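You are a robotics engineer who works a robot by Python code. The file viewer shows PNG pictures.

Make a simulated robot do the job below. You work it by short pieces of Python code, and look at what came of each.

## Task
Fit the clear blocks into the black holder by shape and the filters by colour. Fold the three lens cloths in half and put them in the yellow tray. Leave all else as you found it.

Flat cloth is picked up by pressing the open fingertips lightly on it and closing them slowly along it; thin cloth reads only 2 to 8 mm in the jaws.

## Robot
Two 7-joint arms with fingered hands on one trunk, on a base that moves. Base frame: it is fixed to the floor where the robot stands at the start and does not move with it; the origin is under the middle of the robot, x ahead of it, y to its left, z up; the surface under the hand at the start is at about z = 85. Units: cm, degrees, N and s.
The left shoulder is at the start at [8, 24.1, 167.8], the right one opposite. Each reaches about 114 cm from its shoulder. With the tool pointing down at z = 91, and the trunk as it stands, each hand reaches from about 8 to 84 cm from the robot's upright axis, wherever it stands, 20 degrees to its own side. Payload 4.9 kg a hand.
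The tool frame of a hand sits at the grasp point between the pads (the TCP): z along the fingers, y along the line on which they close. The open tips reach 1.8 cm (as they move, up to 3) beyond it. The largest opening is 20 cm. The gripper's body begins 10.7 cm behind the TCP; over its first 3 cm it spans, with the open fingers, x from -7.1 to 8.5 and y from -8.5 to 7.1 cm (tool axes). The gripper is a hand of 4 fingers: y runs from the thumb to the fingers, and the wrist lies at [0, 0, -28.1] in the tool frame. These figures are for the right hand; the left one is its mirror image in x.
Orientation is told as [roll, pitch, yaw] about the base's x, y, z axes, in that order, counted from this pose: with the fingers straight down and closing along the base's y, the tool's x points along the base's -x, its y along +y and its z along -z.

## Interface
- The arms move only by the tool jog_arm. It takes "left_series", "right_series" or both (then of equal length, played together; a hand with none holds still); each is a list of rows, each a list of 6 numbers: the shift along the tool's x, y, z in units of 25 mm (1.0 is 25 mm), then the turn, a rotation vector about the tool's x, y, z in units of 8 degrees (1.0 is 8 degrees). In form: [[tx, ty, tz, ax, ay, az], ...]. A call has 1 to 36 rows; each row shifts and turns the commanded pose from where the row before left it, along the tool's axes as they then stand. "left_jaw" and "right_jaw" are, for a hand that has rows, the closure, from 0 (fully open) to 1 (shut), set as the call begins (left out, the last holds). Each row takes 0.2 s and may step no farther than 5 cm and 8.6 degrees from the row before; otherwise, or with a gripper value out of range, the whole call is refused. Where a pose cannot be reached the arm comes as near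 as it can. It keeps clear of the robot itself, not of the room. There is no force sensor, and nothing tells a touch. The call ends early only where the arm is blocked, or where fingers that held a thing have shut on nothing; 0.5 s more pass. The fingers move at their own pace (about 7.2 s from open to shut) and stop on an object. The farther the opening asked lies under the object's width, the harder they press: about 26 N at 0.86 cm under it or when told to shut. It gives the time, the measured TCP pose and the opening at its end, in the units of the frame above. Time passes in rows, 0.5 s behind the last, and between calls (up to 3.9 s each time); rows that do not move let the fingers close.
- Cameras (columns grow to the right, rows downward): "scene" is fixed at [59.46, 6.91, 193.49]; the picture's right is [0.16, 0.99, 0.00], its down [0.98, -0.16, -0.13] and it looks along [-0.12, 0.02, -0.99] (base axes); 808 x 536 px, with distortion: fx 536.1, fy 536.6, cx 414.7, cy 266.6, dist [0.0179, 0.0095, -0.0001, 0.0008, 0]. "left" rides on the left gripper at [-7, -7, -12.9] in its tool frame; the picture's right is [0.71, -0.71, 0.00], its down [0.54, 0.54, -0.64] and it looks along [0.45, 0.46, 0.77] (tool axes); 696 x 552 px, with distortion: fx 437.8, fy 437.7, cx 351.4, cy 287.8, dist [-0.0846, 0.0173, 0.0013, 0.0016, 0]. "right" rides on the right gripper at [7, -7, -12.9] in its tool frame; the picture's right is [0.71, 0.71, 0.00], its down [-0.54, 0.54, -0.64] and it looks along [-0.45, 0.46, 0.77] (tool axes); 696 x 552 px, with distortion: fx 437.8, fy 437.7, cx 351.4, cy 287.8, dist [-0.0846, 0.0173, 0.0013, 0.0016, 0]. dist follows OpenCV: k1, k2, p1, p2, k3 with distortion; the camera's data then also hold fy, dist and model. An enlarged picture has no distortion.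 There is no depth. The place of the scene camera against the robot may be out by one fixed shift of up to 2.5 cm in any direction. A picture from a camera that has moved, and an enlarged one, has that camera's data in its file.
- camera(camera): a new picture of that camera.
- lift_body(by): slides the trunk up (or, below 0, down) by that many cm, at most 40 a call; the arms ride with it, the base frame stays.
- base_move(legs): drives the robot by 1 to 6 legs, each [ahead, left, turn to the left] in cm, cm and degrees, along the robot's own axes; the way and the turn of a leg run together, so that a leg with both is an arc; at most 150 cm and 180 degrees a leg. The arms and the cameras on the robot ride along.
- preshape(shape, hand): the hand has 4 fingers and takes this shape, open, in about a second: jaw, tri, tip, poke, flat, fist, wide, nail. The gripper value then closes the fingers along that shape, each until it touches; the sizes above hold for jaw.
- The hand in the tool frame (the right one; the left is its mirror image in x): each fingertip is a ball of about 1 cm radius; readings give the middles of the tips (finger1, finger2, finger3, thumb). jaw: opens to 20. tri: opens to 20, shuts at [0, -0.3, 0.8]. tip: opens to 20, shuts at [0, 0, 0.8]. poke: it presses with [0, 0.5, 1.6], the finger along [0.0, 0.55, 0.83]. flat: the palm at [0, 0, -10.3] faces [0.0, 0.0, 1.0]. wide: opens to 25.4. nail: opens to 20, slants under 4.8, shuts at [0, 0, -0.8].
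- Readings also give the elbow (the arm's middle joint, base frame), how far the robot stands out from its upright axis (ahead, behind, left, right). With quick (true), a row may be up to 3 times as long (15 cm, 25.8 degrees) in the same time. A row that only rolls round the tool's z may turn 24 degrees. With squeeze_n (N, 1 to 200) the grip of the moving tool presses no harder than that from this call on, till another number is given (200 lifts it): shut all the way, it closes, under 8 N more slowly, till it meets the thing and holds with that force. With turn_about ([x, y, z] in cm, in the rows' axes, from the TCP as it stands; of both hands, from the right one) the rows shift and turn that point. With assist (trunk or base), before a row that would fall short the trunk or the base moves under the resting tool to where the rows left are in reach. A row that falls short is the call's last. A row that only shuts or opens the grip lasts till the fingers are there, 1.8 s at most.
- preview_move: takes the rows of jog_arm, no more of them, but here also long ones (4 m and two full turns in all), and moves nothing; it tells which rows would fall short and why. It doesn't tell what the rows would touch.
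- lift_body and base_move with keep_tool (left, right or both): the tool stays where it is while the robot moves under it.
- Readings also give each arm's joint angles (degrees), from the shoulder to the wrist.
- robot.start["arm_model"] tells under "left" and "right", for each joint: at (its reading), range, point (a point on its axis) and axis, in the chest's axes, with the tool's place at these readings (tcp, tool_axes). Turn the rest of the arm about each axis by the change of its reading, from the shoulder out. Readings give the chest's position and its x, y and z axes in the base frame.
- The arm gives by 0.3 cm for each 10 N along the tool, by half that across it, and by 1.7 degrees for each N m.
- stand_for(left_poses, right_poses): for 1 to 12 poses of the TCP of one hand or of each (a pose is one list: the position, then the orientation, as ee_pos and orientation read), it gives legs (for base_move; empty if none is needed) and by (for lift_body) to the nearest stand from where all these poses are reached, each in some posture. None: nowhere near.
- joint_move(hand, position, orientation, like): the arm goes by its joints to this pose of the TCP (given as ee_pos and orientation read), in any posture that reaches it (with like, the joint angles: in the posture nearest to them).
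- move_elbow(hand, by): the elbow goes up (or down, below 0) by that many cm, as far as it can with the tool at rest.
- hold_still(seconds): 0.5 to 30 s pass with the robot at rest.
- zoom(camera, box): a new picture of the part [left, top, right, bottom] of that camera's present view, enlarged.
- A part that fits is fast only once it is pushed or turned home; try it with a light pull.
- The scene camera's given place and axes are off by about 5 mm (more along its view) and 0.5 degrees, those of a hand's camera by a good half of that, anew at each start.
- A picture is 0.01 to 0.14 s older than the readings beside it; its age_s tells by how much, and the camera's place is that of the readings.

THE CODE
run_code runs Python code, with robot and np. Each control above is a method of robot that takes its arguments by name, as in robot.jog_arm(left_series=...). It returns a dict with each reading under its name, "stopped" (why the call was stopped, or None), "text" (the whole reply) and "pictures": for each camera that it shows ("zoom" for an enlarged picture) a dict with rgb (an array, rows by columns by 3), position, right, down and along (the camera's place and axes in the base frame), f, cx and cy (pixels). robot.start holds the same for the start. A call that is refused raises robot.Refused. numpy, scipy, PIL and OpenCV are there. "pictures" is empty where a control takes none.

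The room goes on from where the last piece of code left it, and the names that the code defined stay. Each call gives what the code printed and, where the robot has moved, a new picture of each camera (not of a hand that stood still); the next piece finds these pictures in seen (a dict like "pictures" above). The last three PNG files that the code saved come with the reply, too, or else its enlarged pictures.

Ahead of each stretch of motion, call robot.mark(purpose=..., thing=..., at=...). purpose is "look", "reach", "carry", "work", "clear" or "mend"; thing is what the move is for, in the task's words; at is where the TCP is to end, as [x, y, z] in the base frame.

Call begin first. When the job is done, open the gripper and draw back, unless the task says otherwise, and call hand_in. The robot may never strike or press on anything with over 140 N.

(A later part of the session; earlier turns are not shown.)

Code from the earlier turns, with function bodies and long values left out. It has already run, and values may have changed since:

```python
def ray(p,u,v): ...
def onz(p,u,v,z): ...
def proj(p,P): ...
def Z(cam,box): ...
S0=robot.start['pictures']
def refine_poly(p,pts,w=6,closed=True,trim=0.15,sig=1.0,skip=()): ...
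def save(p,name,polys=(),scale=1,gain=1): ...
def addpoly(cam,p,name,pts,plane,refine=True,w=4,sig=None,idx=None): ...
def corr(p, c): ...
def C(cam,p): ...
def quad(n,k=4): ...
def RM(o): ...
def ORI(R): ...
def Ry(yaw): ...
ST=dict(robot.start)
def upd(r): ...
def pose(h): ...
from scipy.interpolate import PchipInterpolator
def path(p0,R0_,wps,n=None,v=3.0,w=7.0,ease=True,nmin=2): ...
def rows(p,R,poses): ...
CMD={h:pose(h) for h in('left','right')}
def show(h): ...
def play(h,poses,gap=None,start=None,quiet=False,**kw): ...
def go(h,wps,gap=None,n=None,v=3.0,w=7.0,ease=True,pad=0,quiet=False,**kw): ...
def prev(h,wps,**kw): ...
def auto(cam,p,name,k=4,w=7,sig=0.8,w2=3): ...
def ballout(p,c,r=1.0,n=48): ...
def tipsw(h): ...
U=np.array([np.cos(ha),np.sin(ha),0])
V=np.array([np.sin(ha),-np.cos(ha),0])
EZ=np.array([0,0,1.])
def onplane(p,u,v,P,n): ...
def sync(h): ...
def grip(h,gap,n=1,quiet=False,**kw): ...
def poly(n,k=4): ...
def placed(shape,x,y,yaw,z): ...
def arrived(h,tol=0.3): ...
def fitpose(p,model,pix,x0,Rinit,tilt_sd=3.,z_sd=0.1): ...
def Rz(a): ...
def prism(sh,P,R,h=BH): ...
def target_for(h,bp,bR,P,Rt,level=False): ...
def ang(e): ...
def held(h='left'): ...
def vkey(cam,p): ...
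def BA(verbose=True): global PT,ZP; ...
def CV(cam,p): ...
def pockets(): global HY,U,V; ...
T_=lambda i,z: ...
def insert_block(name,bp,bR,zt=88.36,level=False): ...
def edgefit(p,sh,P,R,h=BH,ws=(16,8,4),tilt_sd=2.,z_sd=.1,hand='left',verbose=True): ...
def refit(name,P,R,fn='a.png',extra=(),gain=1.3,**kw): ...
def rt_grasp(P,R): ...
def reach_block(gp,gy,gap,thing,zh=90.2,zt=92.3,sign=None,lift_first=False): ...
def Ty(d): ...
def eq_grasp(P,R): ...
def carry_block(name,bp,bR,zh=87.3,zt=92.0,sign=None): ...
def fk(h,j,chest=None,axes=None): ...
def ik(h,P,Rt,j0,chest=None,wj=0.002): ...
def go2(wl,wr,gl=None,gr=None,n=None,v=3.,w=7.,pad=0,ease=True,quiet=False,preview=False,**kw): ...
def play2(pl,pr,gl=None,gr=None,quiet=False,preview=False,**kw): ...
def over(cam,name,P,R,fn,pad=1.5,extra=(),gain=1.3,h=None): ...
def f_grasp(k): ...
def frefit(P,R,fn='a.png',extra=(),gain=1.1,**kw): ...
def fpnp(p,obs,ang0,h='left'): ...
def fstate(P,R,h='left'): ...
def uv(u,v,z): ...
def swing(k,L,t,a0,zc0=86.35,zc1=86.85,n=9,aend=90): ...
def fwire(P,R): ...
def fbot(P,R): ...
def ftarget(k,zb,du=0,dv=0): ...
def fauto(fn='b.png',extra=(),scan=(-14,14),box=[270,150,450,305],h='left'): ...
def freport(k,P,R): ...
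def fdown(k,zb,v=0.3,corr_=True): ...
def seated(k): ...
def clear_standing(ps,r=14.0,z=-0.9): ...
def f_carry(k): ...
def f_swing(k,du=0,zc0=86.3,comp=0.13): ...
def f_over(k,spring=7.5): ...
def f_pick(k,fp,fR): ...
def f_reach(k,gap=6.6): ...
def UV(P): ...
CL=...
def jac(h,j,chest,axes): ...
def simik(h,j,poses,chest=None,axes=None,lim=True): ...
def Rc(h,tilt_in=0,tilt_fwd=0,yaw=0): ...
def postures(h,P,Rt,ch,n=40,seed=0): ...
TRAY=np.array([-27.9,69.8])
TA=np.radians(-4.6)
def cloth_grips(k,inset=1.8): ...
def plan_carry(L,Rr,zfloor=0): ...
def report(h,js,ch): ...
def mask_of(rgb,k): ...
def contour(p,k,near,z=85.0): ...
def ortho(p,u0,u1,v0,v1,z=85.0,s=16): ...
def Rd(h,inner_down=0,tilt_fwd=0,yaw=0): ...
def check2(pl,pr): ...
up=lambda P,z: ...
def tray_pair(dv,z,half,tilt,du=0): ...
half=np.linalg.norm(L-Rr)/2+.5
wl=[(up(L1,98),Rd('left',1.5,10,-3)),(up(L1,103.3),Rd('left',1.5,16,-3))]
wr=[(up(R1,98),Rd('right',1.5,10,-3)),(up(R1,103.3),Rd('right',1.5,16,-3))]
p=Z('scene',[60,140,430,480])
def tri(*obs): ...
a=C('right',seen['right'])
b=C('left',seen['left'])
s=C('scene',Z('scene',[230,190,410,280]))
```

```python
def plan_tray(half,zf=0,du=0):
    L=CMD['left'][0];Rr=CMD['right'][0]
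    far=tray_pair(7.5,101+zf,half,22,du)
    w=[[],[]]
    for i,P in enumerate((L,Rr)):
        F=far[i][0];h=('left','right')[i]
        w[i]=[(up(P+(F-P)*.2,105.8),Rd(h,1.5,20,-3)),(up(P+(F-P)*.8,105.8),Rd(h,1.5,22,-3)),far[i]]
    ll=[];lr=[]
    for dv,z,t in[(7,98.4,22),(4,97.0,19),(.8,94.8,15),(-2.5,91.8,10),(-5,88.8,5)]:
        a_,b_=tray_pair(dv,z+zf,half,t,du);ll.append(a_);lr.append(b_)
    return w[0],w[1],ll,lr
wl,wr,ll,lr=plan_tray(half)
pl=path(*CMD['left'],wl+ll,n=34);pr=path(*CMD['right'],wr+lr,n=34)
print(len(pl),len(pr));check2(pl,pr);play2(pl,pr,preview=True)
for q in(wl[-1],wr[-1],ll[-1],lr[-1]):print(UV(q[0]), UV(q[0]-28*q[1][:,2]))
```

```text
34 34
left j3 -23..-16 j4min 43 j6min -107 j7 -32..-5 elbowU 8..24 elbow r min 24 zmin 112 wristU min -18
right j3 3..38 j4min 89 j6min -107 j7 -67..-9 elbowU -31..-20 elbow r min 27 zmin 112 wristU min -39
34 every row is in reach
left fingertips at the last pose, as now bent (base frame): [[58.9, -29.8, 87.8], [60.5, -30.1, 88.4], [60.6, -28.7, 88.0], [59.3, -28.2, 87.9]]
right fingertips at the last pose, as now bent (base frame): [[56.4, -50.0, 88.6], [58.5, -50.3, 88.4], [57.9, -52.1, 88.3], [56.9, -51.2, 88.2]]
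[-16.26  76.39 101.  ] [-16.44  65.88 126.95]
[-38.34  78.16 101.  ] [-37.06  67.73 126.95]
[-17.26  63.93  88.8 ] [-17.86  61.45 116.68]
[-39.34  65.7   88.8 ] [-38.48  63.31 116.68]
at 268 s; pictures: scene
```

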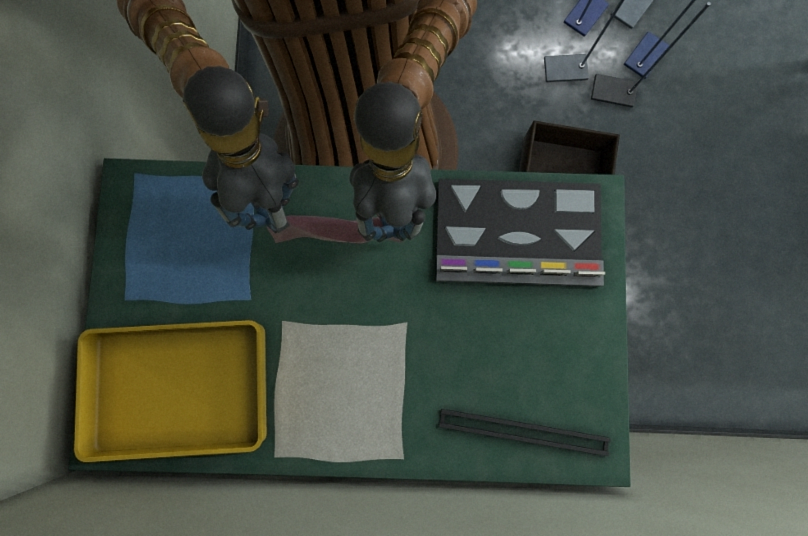

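```python
def tray_pair(dv,z,half,tilt,du=0):
    a=np.array([np.cos(TA),np.sin(TA)]);n=np.array([-a[1],a[0]]);c=TRAY+dv*n+du*a
    l=c+half*a;r=c-half*a
    return (uv(l[0],l[1],z),Rd('left',1.5,tilt,4.6)),(uv(r[0],r[1],z),Rd('right',1.5,tilt,4.6))
def plan_tray(half,zf=0,du=0,y0=-3):
    L=CMD['left'][0];Rr=CMD['right'][0]
    far=tray_pair(7.5,101+zf,half,22,du)
    w=[[],[]]
    for i,P in enumerate((L,Rr)):
        F=far[i][0];h=('left','right')[i]
        w[i]=[(up(P+(F-P)*.2,105.8),Rd(h,1.5,20,y0+(4.6-y0)*.2)),(up(P+(F-P)*.8,105.8),Rd(h,1.5,22,y0+(4.6-y0)*.8)),far[i]]
    ll=[];lr=[]
    for dv,z,t in[(7,98.4,22),(4,97.0,19),(.8,94.8,15),(-2.5,91.8,10),(-5,88.8,5)]:
        a_,b_=tray_pair(dv,z+zf,half,t,du);ll.append(a_);lr.append(b_)
    return w[0],w[1],ll,lr
def pair(wl,wr,v=2.6,w=7.):
    # both hands on one clock, so that their distance holds
    P=[np.r_[CMD['left'][0],ORI(CMD['left'][1]),CMD['right'][0],ORI(CMD['right'][1])]]+[np.r_[a[0],ORI(a[1]),b[0],ORI(b[1])] for a,b in zip(wl,wr)]
    X=np.array(P)
    for c in(3,4,5,9,10,11): X[:,c]=np.degrees(np.unwrap(np.radians(X[:,c])))
    D=np.diff(X,axis=0);d=np.max([np.linalg.norm(D[:,0:3],axis=1)/v,np.linalg.norm(D[:,6:9],axis=1)/v,np.linalg.norm(D[:,3:6],axis=1)/w,np.linalg.norm(D[:,9:12],axis=1)/w],axis=0)
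    s_=np.r_[0,np.cumsum(np.maximum(d,1e-3))];f=PchipInterpolator(s_,X);N=int(np.ceil(s_[-1]))+2
    k=np.arange(N);sp=np.minimum(1,np.minimum((k+1)/2.5,(N-k)/3.0));Y=f(np.cumsum(sp)/sp.sum()*s_[-1])
    return [(y[:3],RM(y[3:6])) for y in Y],[(y[6:9],RM(y[9:])) for y in Y]
wl,wr,ll,lr=plan_tray(half)
pl,pr=pair(wl+ll,wr+lr);check2(pl,pr);play2(pl,pr,preview=True)
pl,pr=pair(wl,wr)
dd=[np.linalg.norm(x[0]-y[0]) for x,y in zip(pl,pr)];print(len(pl),min(dd),max(dd))
robot.mark(purpose='carry',thing='pink lens cloth',at=[float(x) for x in wl[-1][0]])
r=play2(pl,pr)
p=Z('scene',[60,140,430,480]);save(p,'/tmp/a.png',gain=1.3)
```

```text
left j3 -23..-16 j4min 42 j6min -107 j7 -32..3 elbowU 8..24 elbow r min 24 zmin 112 wristU min -18
right j3 3..39 j4min 89 j6min -107 j7 -76..-9 elbowU -31..-20 elbow r min 27 zmin 112 wristU min -39
29 every row is in reach
left fingertips at the last pose, as now bent (base frame): [[59.0, -29.9, 87.8], [60.6, -30.0, 88.5], [60.5, -28.7, 88.1], [59.2, -28.3, 87.9]]
right fingertips at the last pose, as now bent (base frame): [[56.3, -50.0, 88.6], [58.4, -50.1, 88.4], [58.1, -52.0, 88.3], [57.0, -51.2, 88.2]]
22 22.105342106836122 22.15418697182368
left t 273.6 pos [72.11, -30.26, 101.01] ori [14.9, 16.4, -138.6] gap 0.0 | cmd [ 72.01 -30.24 101.  ] [  14.96   16.38 -138.7 ] 
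  j [-36.2, 45.3, -21.1, 51.3, -2.3, -80.3, 2.5] elbow [35.0, 2.6, 128.1] tips [[-1.14, 0.32, 0.96], [0.1, 1.47, 0.47], [0.9, 0.31, 0.94], [0.01, -0.82, 0.88]] stopped None
right t 273.6 pos [69.51, -52.42, 101.04] ori [15.1, -16.5, -54.0] gap 0.4 | cmd [ 69.63 -52.26 101.  ] [ 14.96 -16.38 -53.62] 
  j [-2.4, 20.6, 38.4, 95.5, -3.1, -91.3, -75.2] elbow [26.9, -25.8, 116.1] tips [[1.39, -0.13, 0.16], [0.02, 1.46, 0.6], [-1.28, 0.07, 0.72], [-0.05, -0.33, 0.66]] stopped None
at 274 s; pictures: scene, right, left, a.png
```

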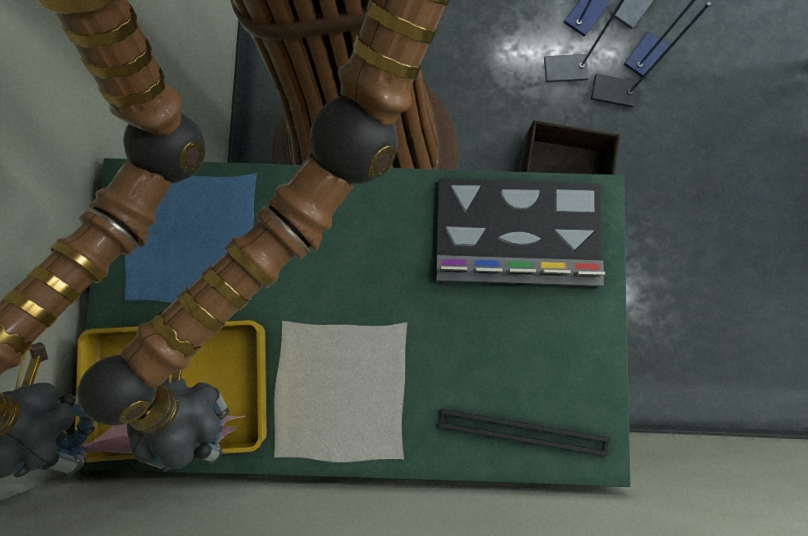

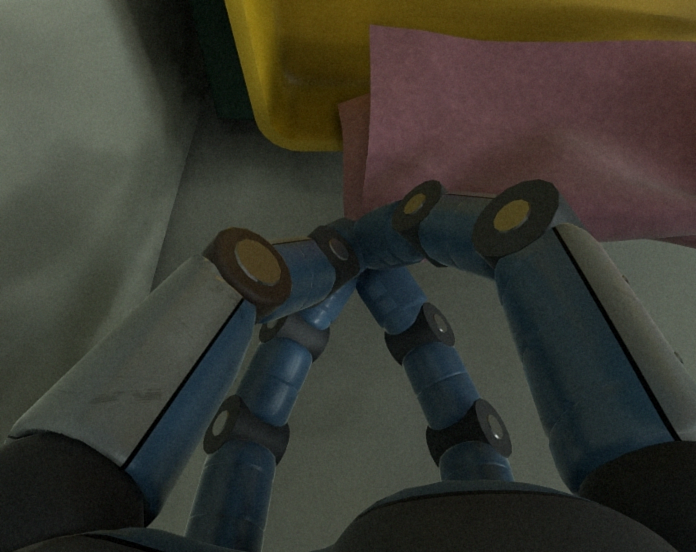

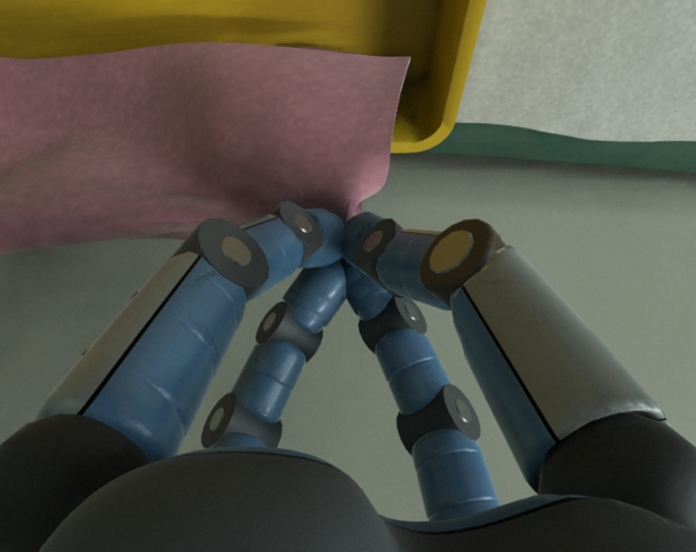

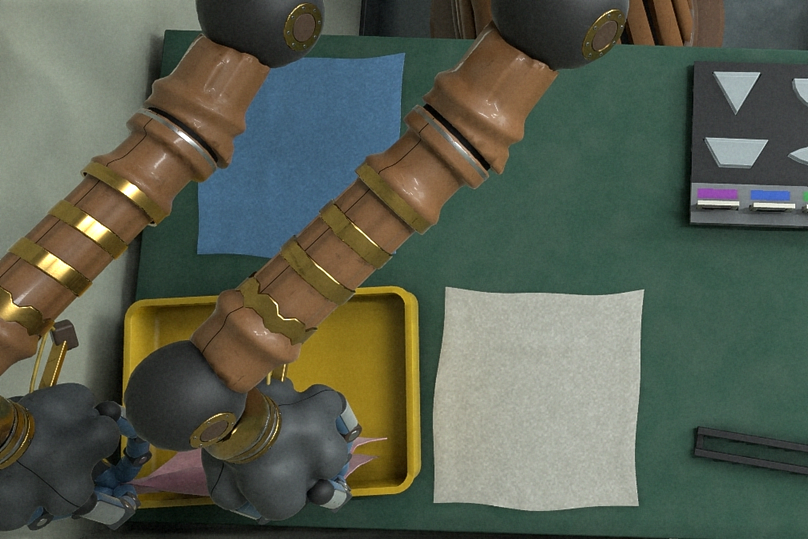

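```python
pl,pr=pair(ll,lr,v=1.5)
robot.mark(purpose='carry',thing='pink lens cloth',at=[float(x) for x in ll[-1][0]])
r=play2(pl,pr)
p=Z('scene',[40,290,300,490]);save(p,'/tmp/a.png',gain=1.3)
```

```text
left t 277.3 pos [59.59, -28.96, 88.79] ori [2.3, 4.4, -140.9] gap 0.0 | cmd [ 59.58 -28.89  88.8 ] [   2.48    4.59 -141.  ] 
  j [-40.3, 40.1, -17.6, 45.4, 6.7, -81.9, 2.2] elbow [31.5, 2.7, 125.2] tips [[-1.14, 0.32, 0.96], [0.1, 1.47, 0.47], [0.9, 0.31, 0.94], [0.01, -0.82, 0.88]] stopped None
right t 277.3 pos [57.08, -51.02, 88.91] ori [2.3, -4.9, -51.2] gap 0.4 | cmd [ 57.2  -50.92  88.8 ] [  2.48  -4.59 -51.33] 
  j [-2.2, 11.5, 37.0, 91.4, -6.1, -95.0, -74.2] elbow [20.3, -26.0, 113.7] tips [[1.39, -0.13, 0.16], [0.02, 1.46, 0.6], [-1.28, 0.07, 0.72], [-0.05, -0.33, 0.66]] stopped None
at 277 s; pictures: scene, right, left, a.png
```

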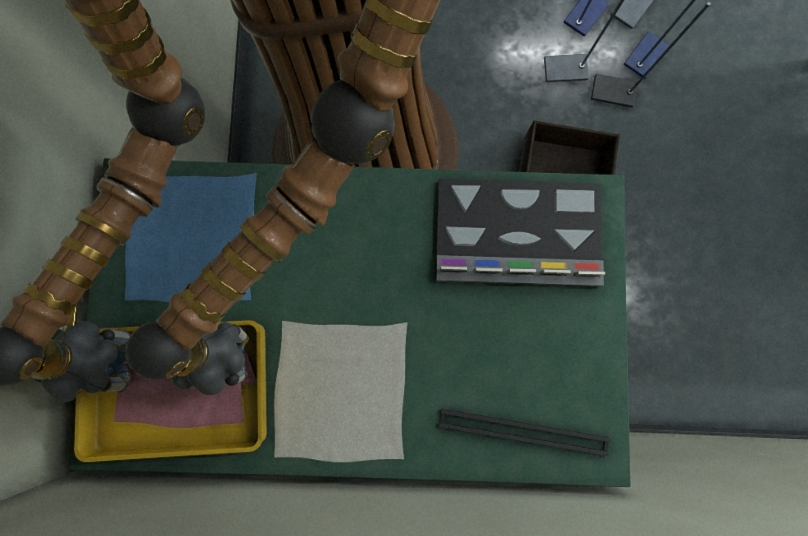

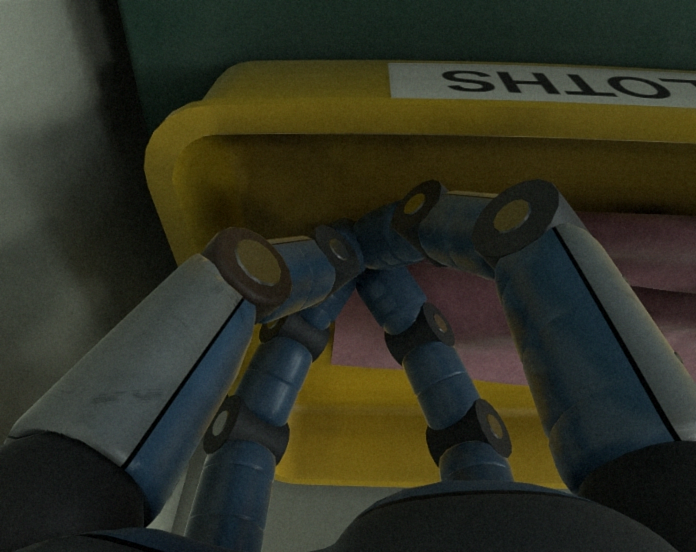

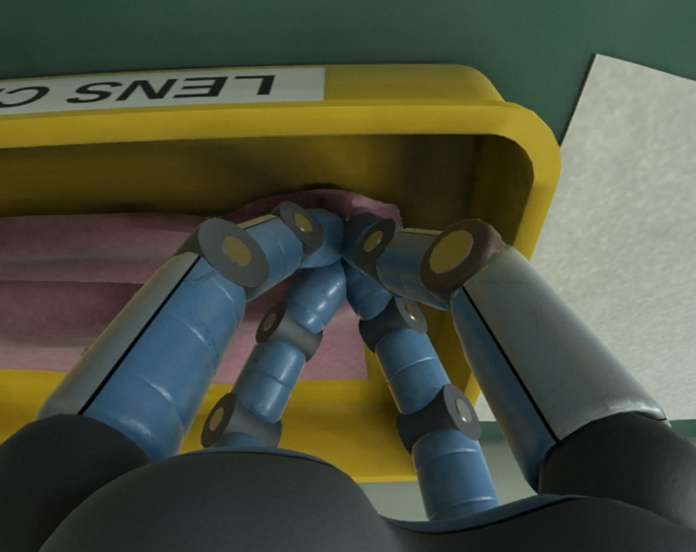

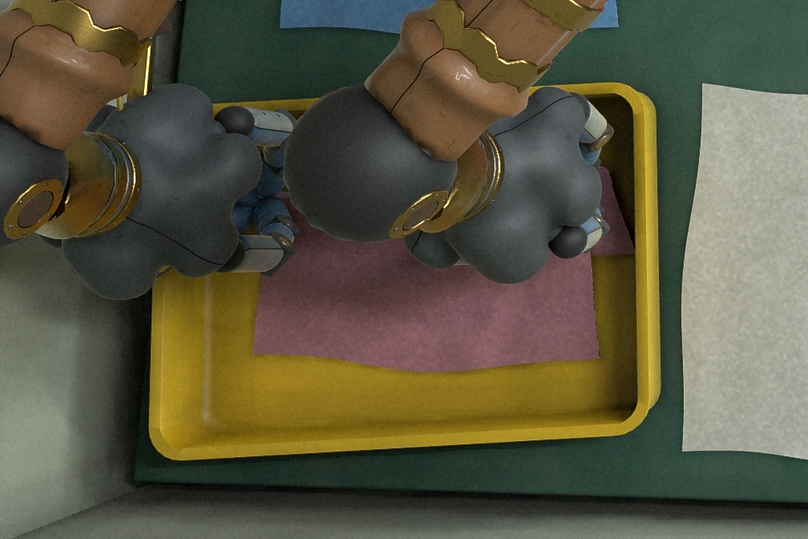

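```python
a=Z('right',[250,130,696,484]);b=Z('left',[0,120,500,440]);s=C('scene',Z('scene',[90,315,280,445]))
save(a,'/tmp/a.png',gain=2.6);save(b,'/tmp/b.png',gain=1.9);save(s,'/tmp/c.png',gain=1.7)
```

```text
at 277 s; pictures: a.png, b.png, c.png
```

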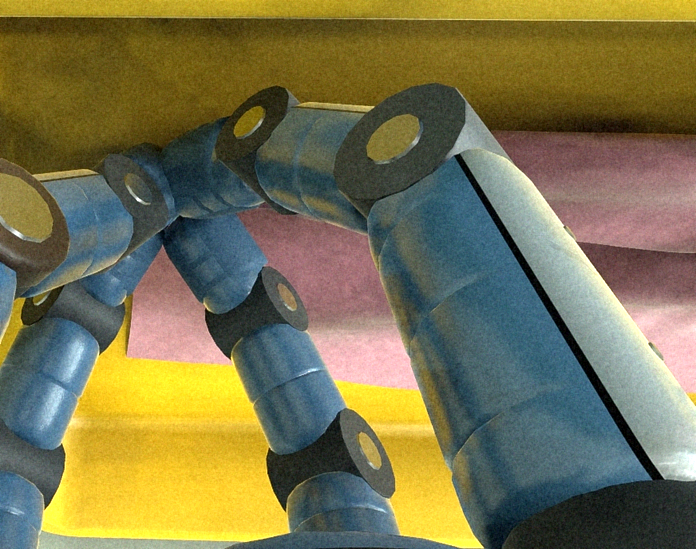

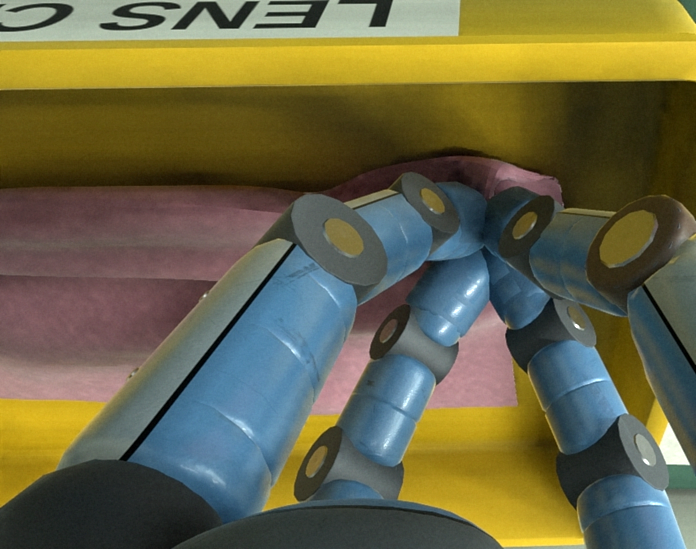

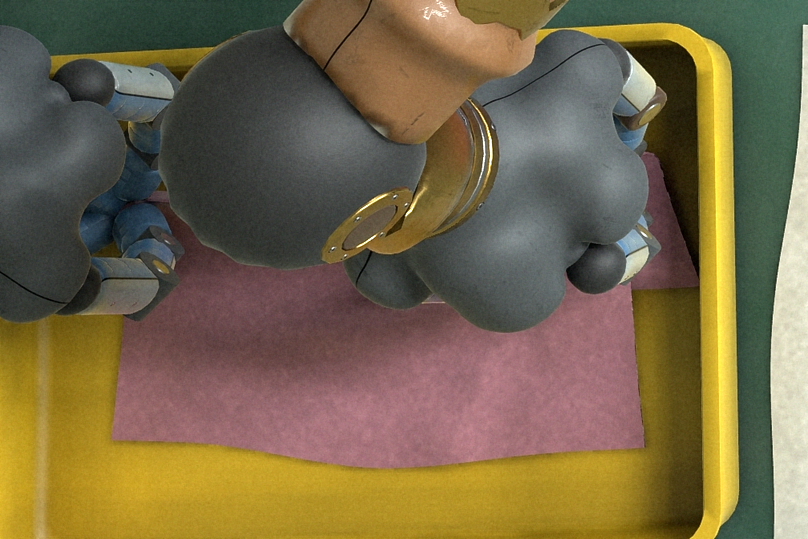

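```python
for nm,px,z in(('top R',(112,440),85.5),('top mid',(385,468),85.5),('top L',(645,447),85.5),('low L',(699,287),85.4),('low L edge',(635,289),85.4),('loop',(650,152),86.3),('R edge',(124,318),86)):
    print(nm,UV(onz(s,*px,z)))
a=C('right',a);b=C('left',b)
for nm,pp,px in(('fold near L',b,(470,157)),('fold near L2',b,(560,180)),('fold near mid',b,(100,187)),('ridge far mid',b,(100,277)),('fold near R',a,(600,136)),('ridge far R',a,(640,251)),('top R',a,(127,357)),('top L',b,(516,405))):
    print(nm,[np.round(UV(onz(pp,*px,z)),1).tolist() for z in(85.4,86.5,87.5,88.5)])
print(UV(CMD['left'][0]),UV(CMD['right'][0]))
```

```text
top R [-40.1   76.75  85.5 ]
top mid [-27.21  77.61  85.5 ]
top L [-15.12  76.27  85.5 ]
low L [-13.14  68.86  85.4 ]
low L edge [-16.16  69.05  85.4 ]
loop [-15.64  62.6   86.3 ]
R edge [-39.85  71.1   86.  ]
fold near L [[-18.1, 62.5, 85.4], [-18.1, 61.8, 86.5], [-18.2, 61.2, 87.5], [-18.2, 60.6, 88.5]]
fold near L2 [[-15.1, 63.2, 85.4], [-15.4, 62.5, 86.5], [-15.6, 61.8, 87.5], [-15.8, 61.1, 88.5]]
fold near mid [[-29.9, 64.4, 85.4], [-29.1, 63.6, 86.5], [-28.4, 62.9, 87.5], [-27.7, 62.1, 88.5]]
ridge far mid [[-31.5, 68.5, 85.4], [-30.6, 67.4, 86.5], [-29.8, 66.4, 87.5], [-28.9, 65.4, 88.5]]
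fold near R [[-27.4, 64.3, 85.4], [-28.3, 63.6, 86.5], [-29.1, 63.0, 87.5], [-30.0, 62.3, 88.5]]
ridge far R [[-23.5, 68.5, 85.4], [-24.7, 67.5, 86.5], [-25.8, 66.6, 87.5], [-26.9, 65.7, 88.5]]
top R [[-40.1, 76.7, 85.4], [-40.1, 75.1, 86.5], [-40.1, 73.7, 87.5], [-40.2, 72.2, 88.5]]
top L [[-15.2, 76.2, 85.4], [-15.4, 74.6, 86.5], [-15.6, 73.1, 87.5], [-15.8, 71.6, 88.5]]
[-17.26  63.93  88.8 ] [-39.34  65.7   88.8 ]
at 277 s; pictures: none, as the robot has not moved
```

```python
half=half+.2
def prof(pts,half,zf=0,du=0):
    ll=[];lr=[]
    for dv,z,t in pts:
        a_,b_=tray_pair(dv,z+zf,half,t,du);ll.append(a_);lr.append(b_)
    return ll,lr
back=[(-5.5,96,8),(-8,103.5,13),(-13,105.5,14),(-17,103,13)]
sweep=[(-16,100,12),(-12,99,12),(-7.5,96.8,12),(-3,94.2,12),(1.5,91.8,12),(5,88.8,12)]
ll,lr=prof(back+sweep,half)
pl,pr=pair(ll,lr);print(len(pl));check2(pl,pr);play2(pl,pr,preview=True)
print(robot.start['arm_model']['left'])
```

```text
23
left j3 -23..-11 j4min 15 j6min -108 j7 -2..10 elbowU 4..12 elbow r min 25 zmin 118 wristU min -19
right j3 37..40 j4min 78 j6min -112 j7 -75..-71 elbowU -25..-21 elbow r min 28 zmin 112 wristU min -40
23 left hand would fall short: row 22, 23 (row 22: the arm is stretched; short by 0.3 cm and 0.0 degrees; the last pose is in reach with the trunk moved by -5.0 cm; with assist the robot looks for a place from which the rows are in reach)
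left fingertips at the last pose, as now bent (base frame): [[69.1, -30.7, 87.7], [70.6, -30.8, 88.5], [70.6, -29.4, 88.1], [69.2, -29.1, 87.8]]
right fingertips at the last pose, as now bent (base frame): [[66.2, -51.4, 88.5], [68.3, -51.4, 88.5], [68.0, -53.3, 88.4], [66.9, -52.5, 88.2]]
{'at': [-52.04, 44.05, 96.25, 105.49, -43.97, -96.73, 36.81], 'range': [[-107.0, 107.0], [-66.0, 124.0], [-147.0, 147.0], [2.0, 147.0], [-164.0, 164.0], [-115.0, 115.0], [-172.0, 172.0]], 'point': [[7.24, 24.2, 11.06], [7.29, 24.2, 0.03], [13.07, 16.84, -9.58], [29.6, 2.45, -32.31], [39.98, 11.51, -33.66], [56.66, 33.83, -30.26], [56.71, 33.83, -37.26]], 'axis': [[-0.0042, 0.0006, 1.0], [-0.7884, -0.6151, -0.003], [-0.4308, 0.5487, 0.7165], [0.5224, -0.4958, 0.6937], [-0.5941, -0.7952, -0.1209], [0.8006, -0.5991, 0.0063], [-0.0074, 0.0007, 1.0]], 'slides': [False, False, False, False, False, False, False], 'tcp': [56.86, 33.81, -58.33], 'tool_axes': [[-1.0, 0.0001, -0.0074], [0.0001, 1.0, -0.0007], [0.0074, -0.0007, -1.0]]}
at 277 s; pictures: scene
```

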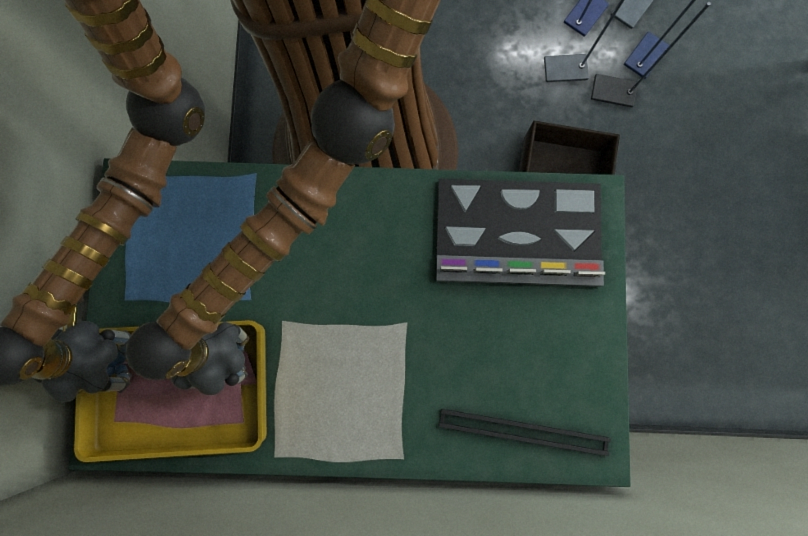

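```python
back=[(-5.5,96,10),(-8,103.5,16),(-13,105.5,18),(-17,103,18)]
sweep=[(-16,100,18),(-12,99,18),(-7.5,96.8,18),(-3,94.2,18),(1.5,91.8,18),(5,88.8,18)]
ll,lr=prof(back+sweep,half)
pl,pr=pair(ll,lr);print(len(pl));check2(pl,pr);play2(pl,pr,preview=True)
```

```text
23
left j3 -25..-18 j4min 23 j6min -106 j7 2..11 elbowU 5..13 elbow r min 25 zmin 117 wristU min -20
right j3 37..40 j4min 82 j6min -108 j7 -76..-69 elbowU -26..-21 elbow r min 28 zmin 112 wristU min -41
23 every row is in reach
left fingertips at the last pose, as now bent (base frame): [[69.3, -30.7, 87.7], [70.6, -30.8, 88.6], [70.7, -29.5, 88.2], [69.4, -29.2, 87.8]]
right fingertips at the last pose, as now bent (base frame): [[66.3, -51.3, 88.4], [68.3, -51.4, 88.6], [68.1, -53.3, 88.6], [67.0, -52.5, 88.2]]
at 277 s; pictures: scene
```

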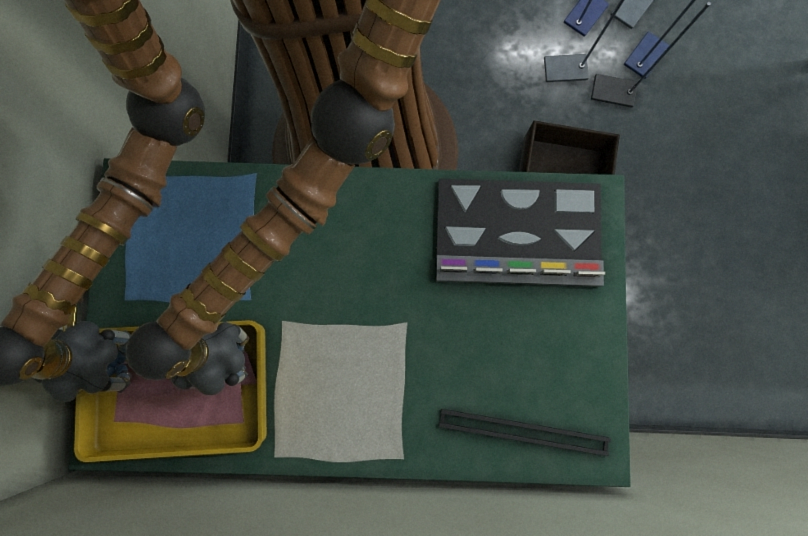

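```python
def prof(pts,half,zf=0):
    ll=[];lr=[]
    for dv,z,t in pts:
        du=max(0,(-dv-3)*.075)
        a_,b_=tray_pair(dv,z+zf,half,t,du);ll.append(a_);lr.append(b_)
    return ll,lr
ll,lr=prof(back+sweep[:1],half)
pl,pr=pair(ll,lr,v=2.2)
robot.mark(purpose='mend',thing='pink lens cloth',at=[float(x) for x in ll[-1][0]])
r=play2(pl,pr)
p=Z('scene',[40,230,300,430]);save(p,'/tmp/a.png',gain=1.3)
```

```text
left t 280.8 pos [48.79, -26.53, 100.07] ori [11.8, 13.3, -139.5] gap 0.0 | cmd [ 48.77 -26.54 100.  ] [  11.93   13.66 -139.49] 
  j [-39.3, 21.8, -24.3, 90.3, -6.8, -101.3, 9.9] elbow [22.4, 10.1, 116.7] tips [[-1.14, 0.32, 0.96], [0.1, 1.47, 0.47], [0.9, 0.31, 0.94], [0.01, -0.82, 0.88]] stopped None
right t 280.8 pos [46.22, -49.05, 100.11] ori [11.8, -13.3, -53.0] gap 0.4 | cmd [ 46.35 -48.97 100.  ] [ 11.93 -13.66 -52.83] 
  j [-5.2, -9.0, 39.2, 123.9, 12.4, -99.8, -67.3] elbow [4.5, -27.0, 112.1] tips [[1.39, -0.13, 0.16], [0.02, 1.46, 0.6], [-1.28, 0.07, 0.72], [-0.05, -0.33, 0.66]] stopped None
at 281 s; pictures: scene, right, left, a.png
```

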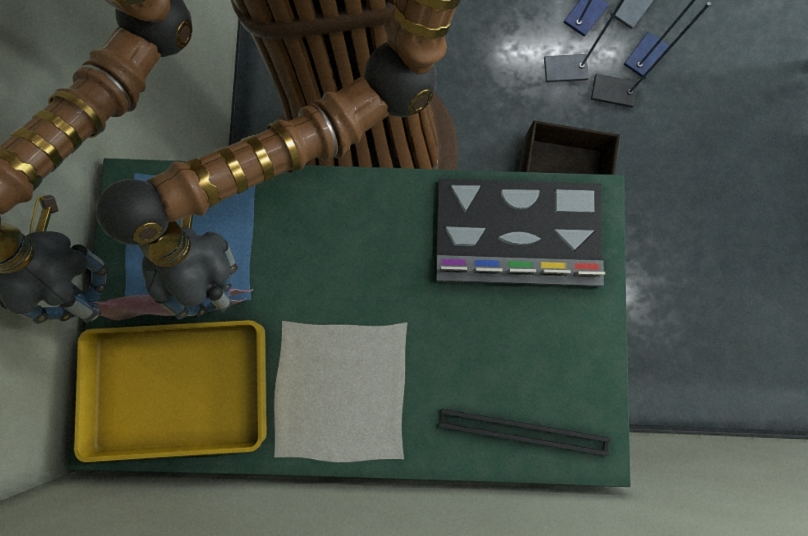

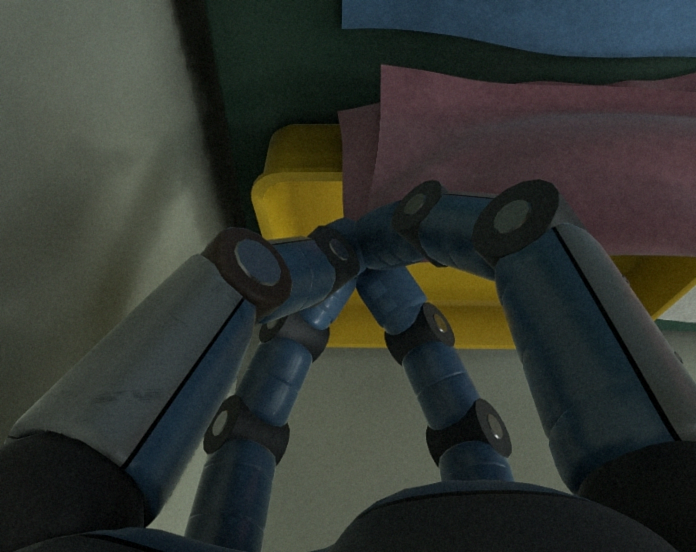

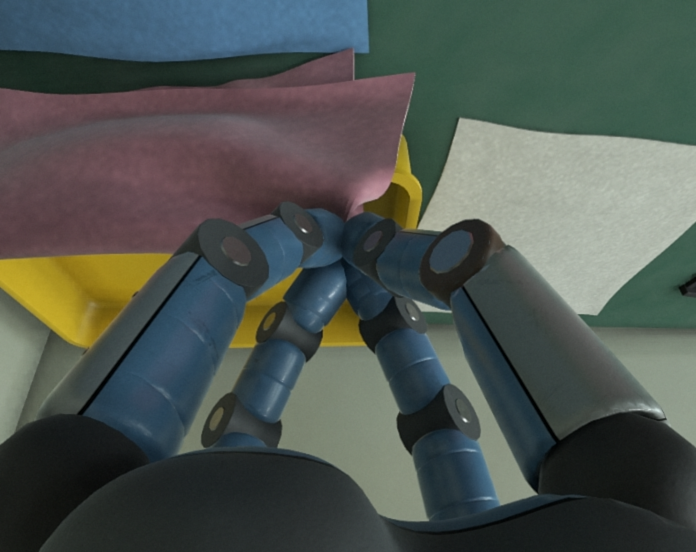

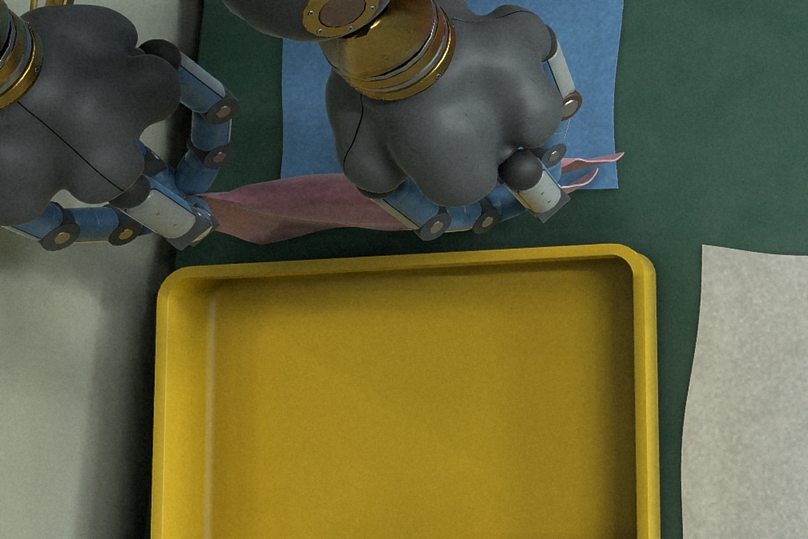

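```python
ll,lr=prof(sweep[1:],half)
pl,pr=pair(ll,lr,v=1.6)
robot.mark(purpose='carry',thing='pink lens cloth',at=[float(x) for x in ll[-1][0]])
r=play2(pl,pr)
p=Z('scene',[40,290,300,490]);save(p,'/tmp/a.png',gain=1.3)
```

```text
left t 285.2 pos [69.61, -29.87, 88.8] ori [11.8, 13.3, -139.5] gap 0.0 | cmd [ 69.54 -29.77  88.8 ] [  11.93   13.66 -139.49] 
  j [-40.5, 48.8, -19.8, 27.6, 0.6, -63.7, 4.1] elbow [34.6, -0.4, 130.3] tips [[-1.14, 0.32, 0.96], [0.1, 1.47, 0.47], [0.9, 0.31, 0.94], [0.01, -0.82, 0.88]] stopped None
right t 285.2 pos [67.0, -52.33, 88.91] ori [11.8, -13.8, -52.9] gap 0.4 | cmd [ 67.12 -52.19  88.8 ] [ 11.93 -13.66 -52.83] 
  j [-1.2, 16.9, 37.7, 83.6, -2.7, -80.3, -75.2] elbow [24.2, -26.2, 115.0] tips [[1.39, -0.13, 0.16], [0.02, 1.46, 0.6], [-1.28, 0.07, 0.72], [-0.05, -0.33, 0.66]] stopped None
at 285 s; pictures: scene, right, left, a.png
```

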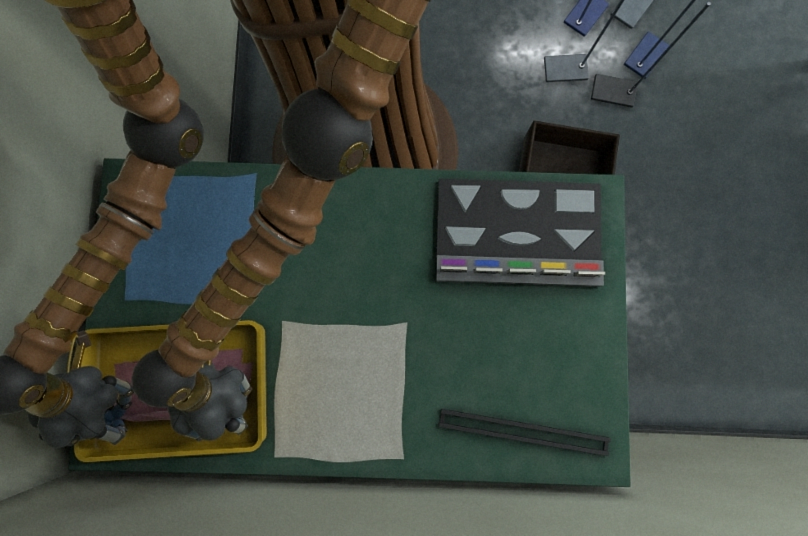

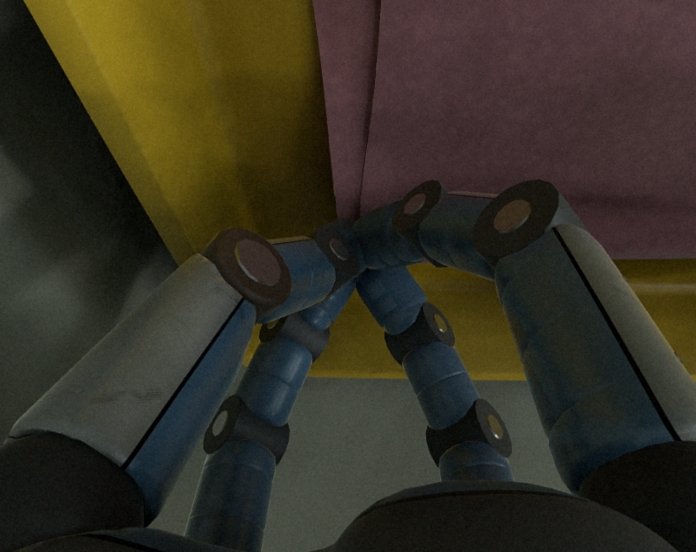

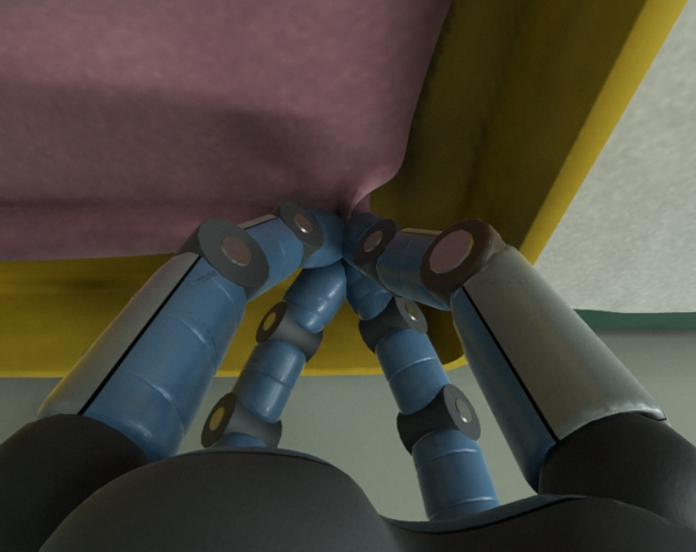

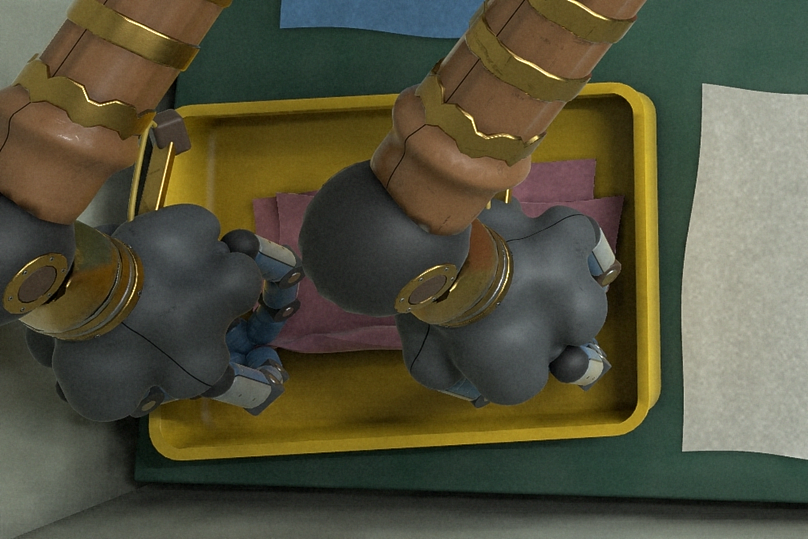

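```python
s=C('scene',Z('scene',[100,325,270,438]));save(s,'/tmp/c.png',gain=1.7)
def uvp(p,px,z=85.5): return np.round(UV(onz(p,px[0],px[1],z))[:2],2)
```

```text
at 285 s; pictures: c.png
```

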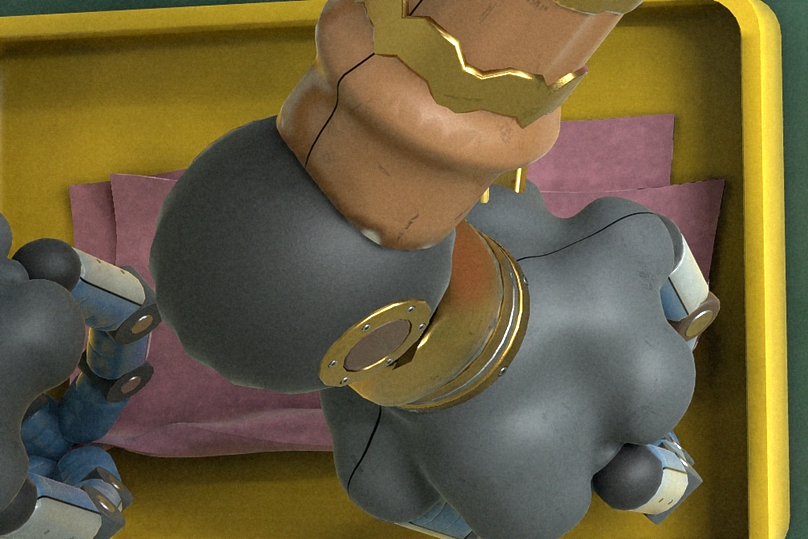

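```python
for nm,px,z in(('low R',(69,185),85.4),('top R',(111,174),85.7),('low L',(674,114),85.4),('top L',(725,180),85.7),('crease',(250,455),86.3)):
    print(nm,uvp(s,px,z))
print(UV(CMD['left'][0]),UV(CMD['right'][0]))
for k in CL: print(k,[np.round(UV(x)[:2],1).tolist() for x in CL[k]])
```

```text
low R [-41.3  65.8]
top R [-39.45  65.28]
low L [-16.51  62.09]
top L [-14.12  64.7 ]
crease [-32.37  76.24]
[-16.26  73.88  88.8 ] [-38.74  75.69  88.8 ]
blue [[-41.4, 27.0], [-16.3, 26.2], [-15.8, 52.5], [-40.7, 52.9]]
pink [[-9.1, 26.1], [15.5, 27.4], [14.1, 53.4], [-10.7, 52.2]]
white [[-9.0, 56.4], [15.9, 56.0], [16.1, 82.2], [-8.8, 82.5]]
at 285 s; pictures: none, as the robot has not moved
```

```python
L=CMD['left'][0];Rr=CMD['right'][0]
wl=[(L-2.6*V-.45*U-.7*EZ,Rd('left',1.5,15,9))];wr=[(Rr-.7*EZ,Rd('right',1.5,15,9))]
pl,pr=pair(wl,wr,v=.9);check2(pl,pr)
robot.mark(purpose='work',thing='pink lens cloth',at=[float(x) for x in wl[-1][0]])
r=play2(pl,pr)
s=C('scene',Z('scene',[100,325,270,438]));save(s,'/tmp/c.png',gain=1.7)
```

```text
left j3 -20..-19 j4min 24 j6min -65 j7 4..8 elbowU 5..5 elbow r min 34 zmin 131 wristU min -19
right j3 37..38 j4min 79 j6min -82 j7 -80..-76 elbowU -22..-22 elbow r min 37 zmin 115 wristU min -39
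left t 287.6 pos [66.93, -29.74, 88.12] ori [9.6, 11.5, -135.5] gap 0.0 | cmd [ 66.91 -29.72  88.1 ] [   9.7    11.59 -135.58] 
  j [-41.4, 47.3, -18.8, 30.0, 0.9, -67.7, 8.5] elbow [33.8, -0.3, 129.4] tips [[-1.14, 0.32, 0.96], [0.1, 1.47, 0.47], [0.9, 0.31, 0.94], [0.01, -0.82, 0.88]] stopped None
right t 287.6 pos [67.01, -52.31, 88.2] ori [9.7, -11.8, -47.9] gap 0.4 | cmd [ 67.12 -52.19  88.1 ] [  9.7  -11.59 -47.95] 
  j [0.8, 18.9, 36.7, 80.5, -3.8, -82.2, -80.2] elbow [25.6, -26.7, 115.6] tips [[1.39, -0.13, 0.16], [0.02, 1.46, 0.6], [-1.28, 0.07, 0.72], [-0.05, -0.33, 0.66]] stopped None
at 288 s; pictures: scene, right, left, c.png
```

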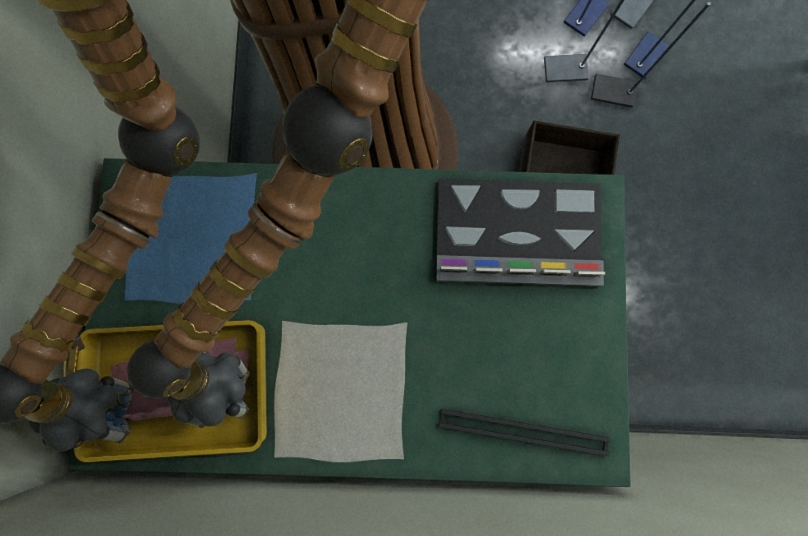

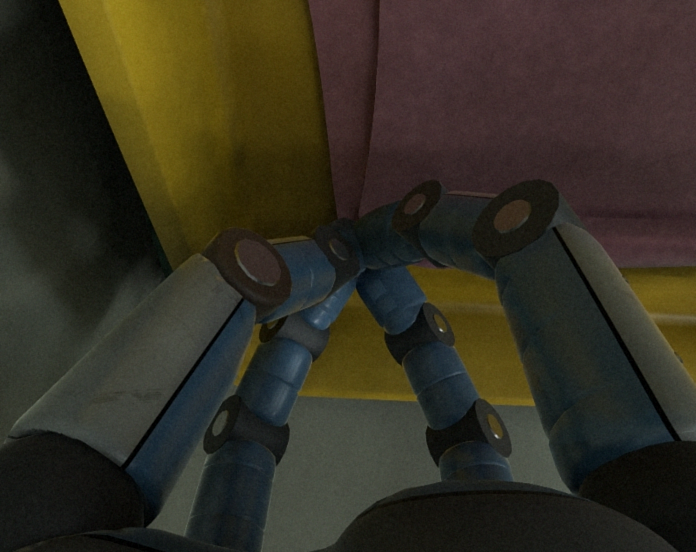

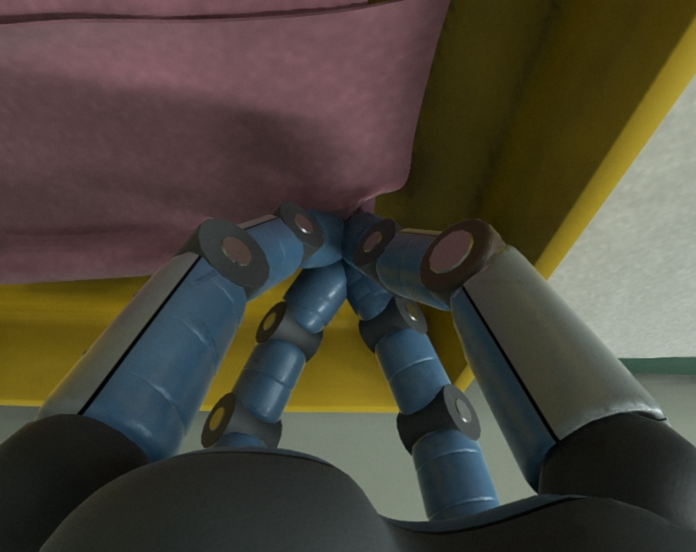

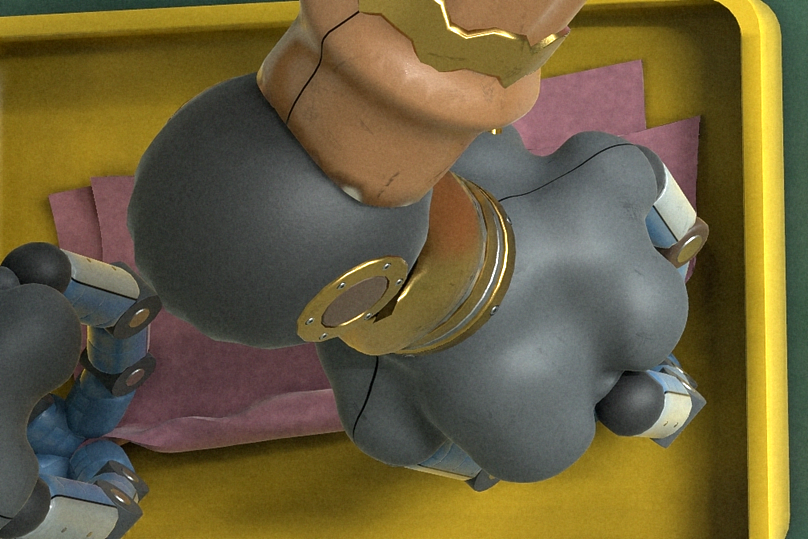

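```python
p0=C('scene',S0['scene']) if 'scene' in S0 else None
cb=UV(CL['blue'][0]),UV(CL['blue'][1]),UV(CL['blue'][2]),UV(CL['blue'][3])
cn=np.array([UV(x)[:2] for x in contour(p0,'blue',uv(-28,40,85))])
for v in(36,38,39.5,41,43): 
    m=abs(cn[:,1]-v)<.3;print(v,cn[m,0].min().round(2),cn[m,0].max().round(2))
for u in(-40,-38,-34,-28,-22,-19,-17.5):
    m=abs(cn[:,0]-u)<.3;print(u,cn[m,1].min().round(2),cn[m,1].max().round(2),((cn[m,1].min()+cn[m,1].max())/2).round(2))
print(ST['chest position'])
```

```text
36 -41.49 -16.39
38 -41.69 -16.46
39.5 -41.74 -16.34
41 -41.8 -16.44
43 -40.19 -16.5
-40 27.15 43.03 35.09
-38 27.28 45.22 36.25
-34 27.35 47.32 37.33
-28 27.13 50.78 38.96
-22 26.92 52.62 39.77
-19 26.6 52.32 39.46
-17.5 26.34 52.27 39.3
[0.63, -0.33, 156.79]
at 288 s; pictures: none, as the robot has not moved
```

```python
BL=uv(-16.6,39.45,89.5);BR=uv(-41.4,40.0,89.5);YB=1.4
RL=Rd('left',2,0,YB);RR=Rd('right',2,0,YB)
L,RLc=CMD['left'];Rr,RRc=CMD['right']
wl=[(L+3.5*EZ-.3*V,RLc),(up(L-6*V,96.5),Rd('left',2,14,6)),(up(BL+9*V,96),Rd('left',2,8,3)),(BL,RL)]
wr=[(Rr+3.5*EZ-.3*V,RRc),(up(Rr-6*V,96.5),Rd('right',2,14,6)),(up(BR+9*V+1*U,96),Rd('right',2,8,3)),(BR,RR)]
pl,pr=pair(wl,wr,v=2.8);print(len(pl));check2(pl,pr);play2(pl,pr,preview=True)
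```

```text
18
left j3 -23..-19 j4min 31 j6min -104 j7 6..11 elbowU 6..16 elbow r min 22 zmin 115 wristU min -19
right j3 35..38 j4min 80 j6min -104 j7 -80..-64 elbowU -28..-21 elbow r min 27 zmin 112 wristU min -41
18 every row is in reach
left fingertips at the last pose, as now bent (base frame): [[34.9, -24.6, 88.6], [36.6, -24.8, 89.1], [36.6, -23.4, 88.7], [35.2, -23.1, 88.7]]
right fingertips at the last pose, as now bent (base frame): [[30.6, -47.2, 89.4], [32.7, -47.4, 88.9], [32.3, -49.2, 88.9], [31.2, -48.4, 88.9]]
at 288 s; pictures: scene
```

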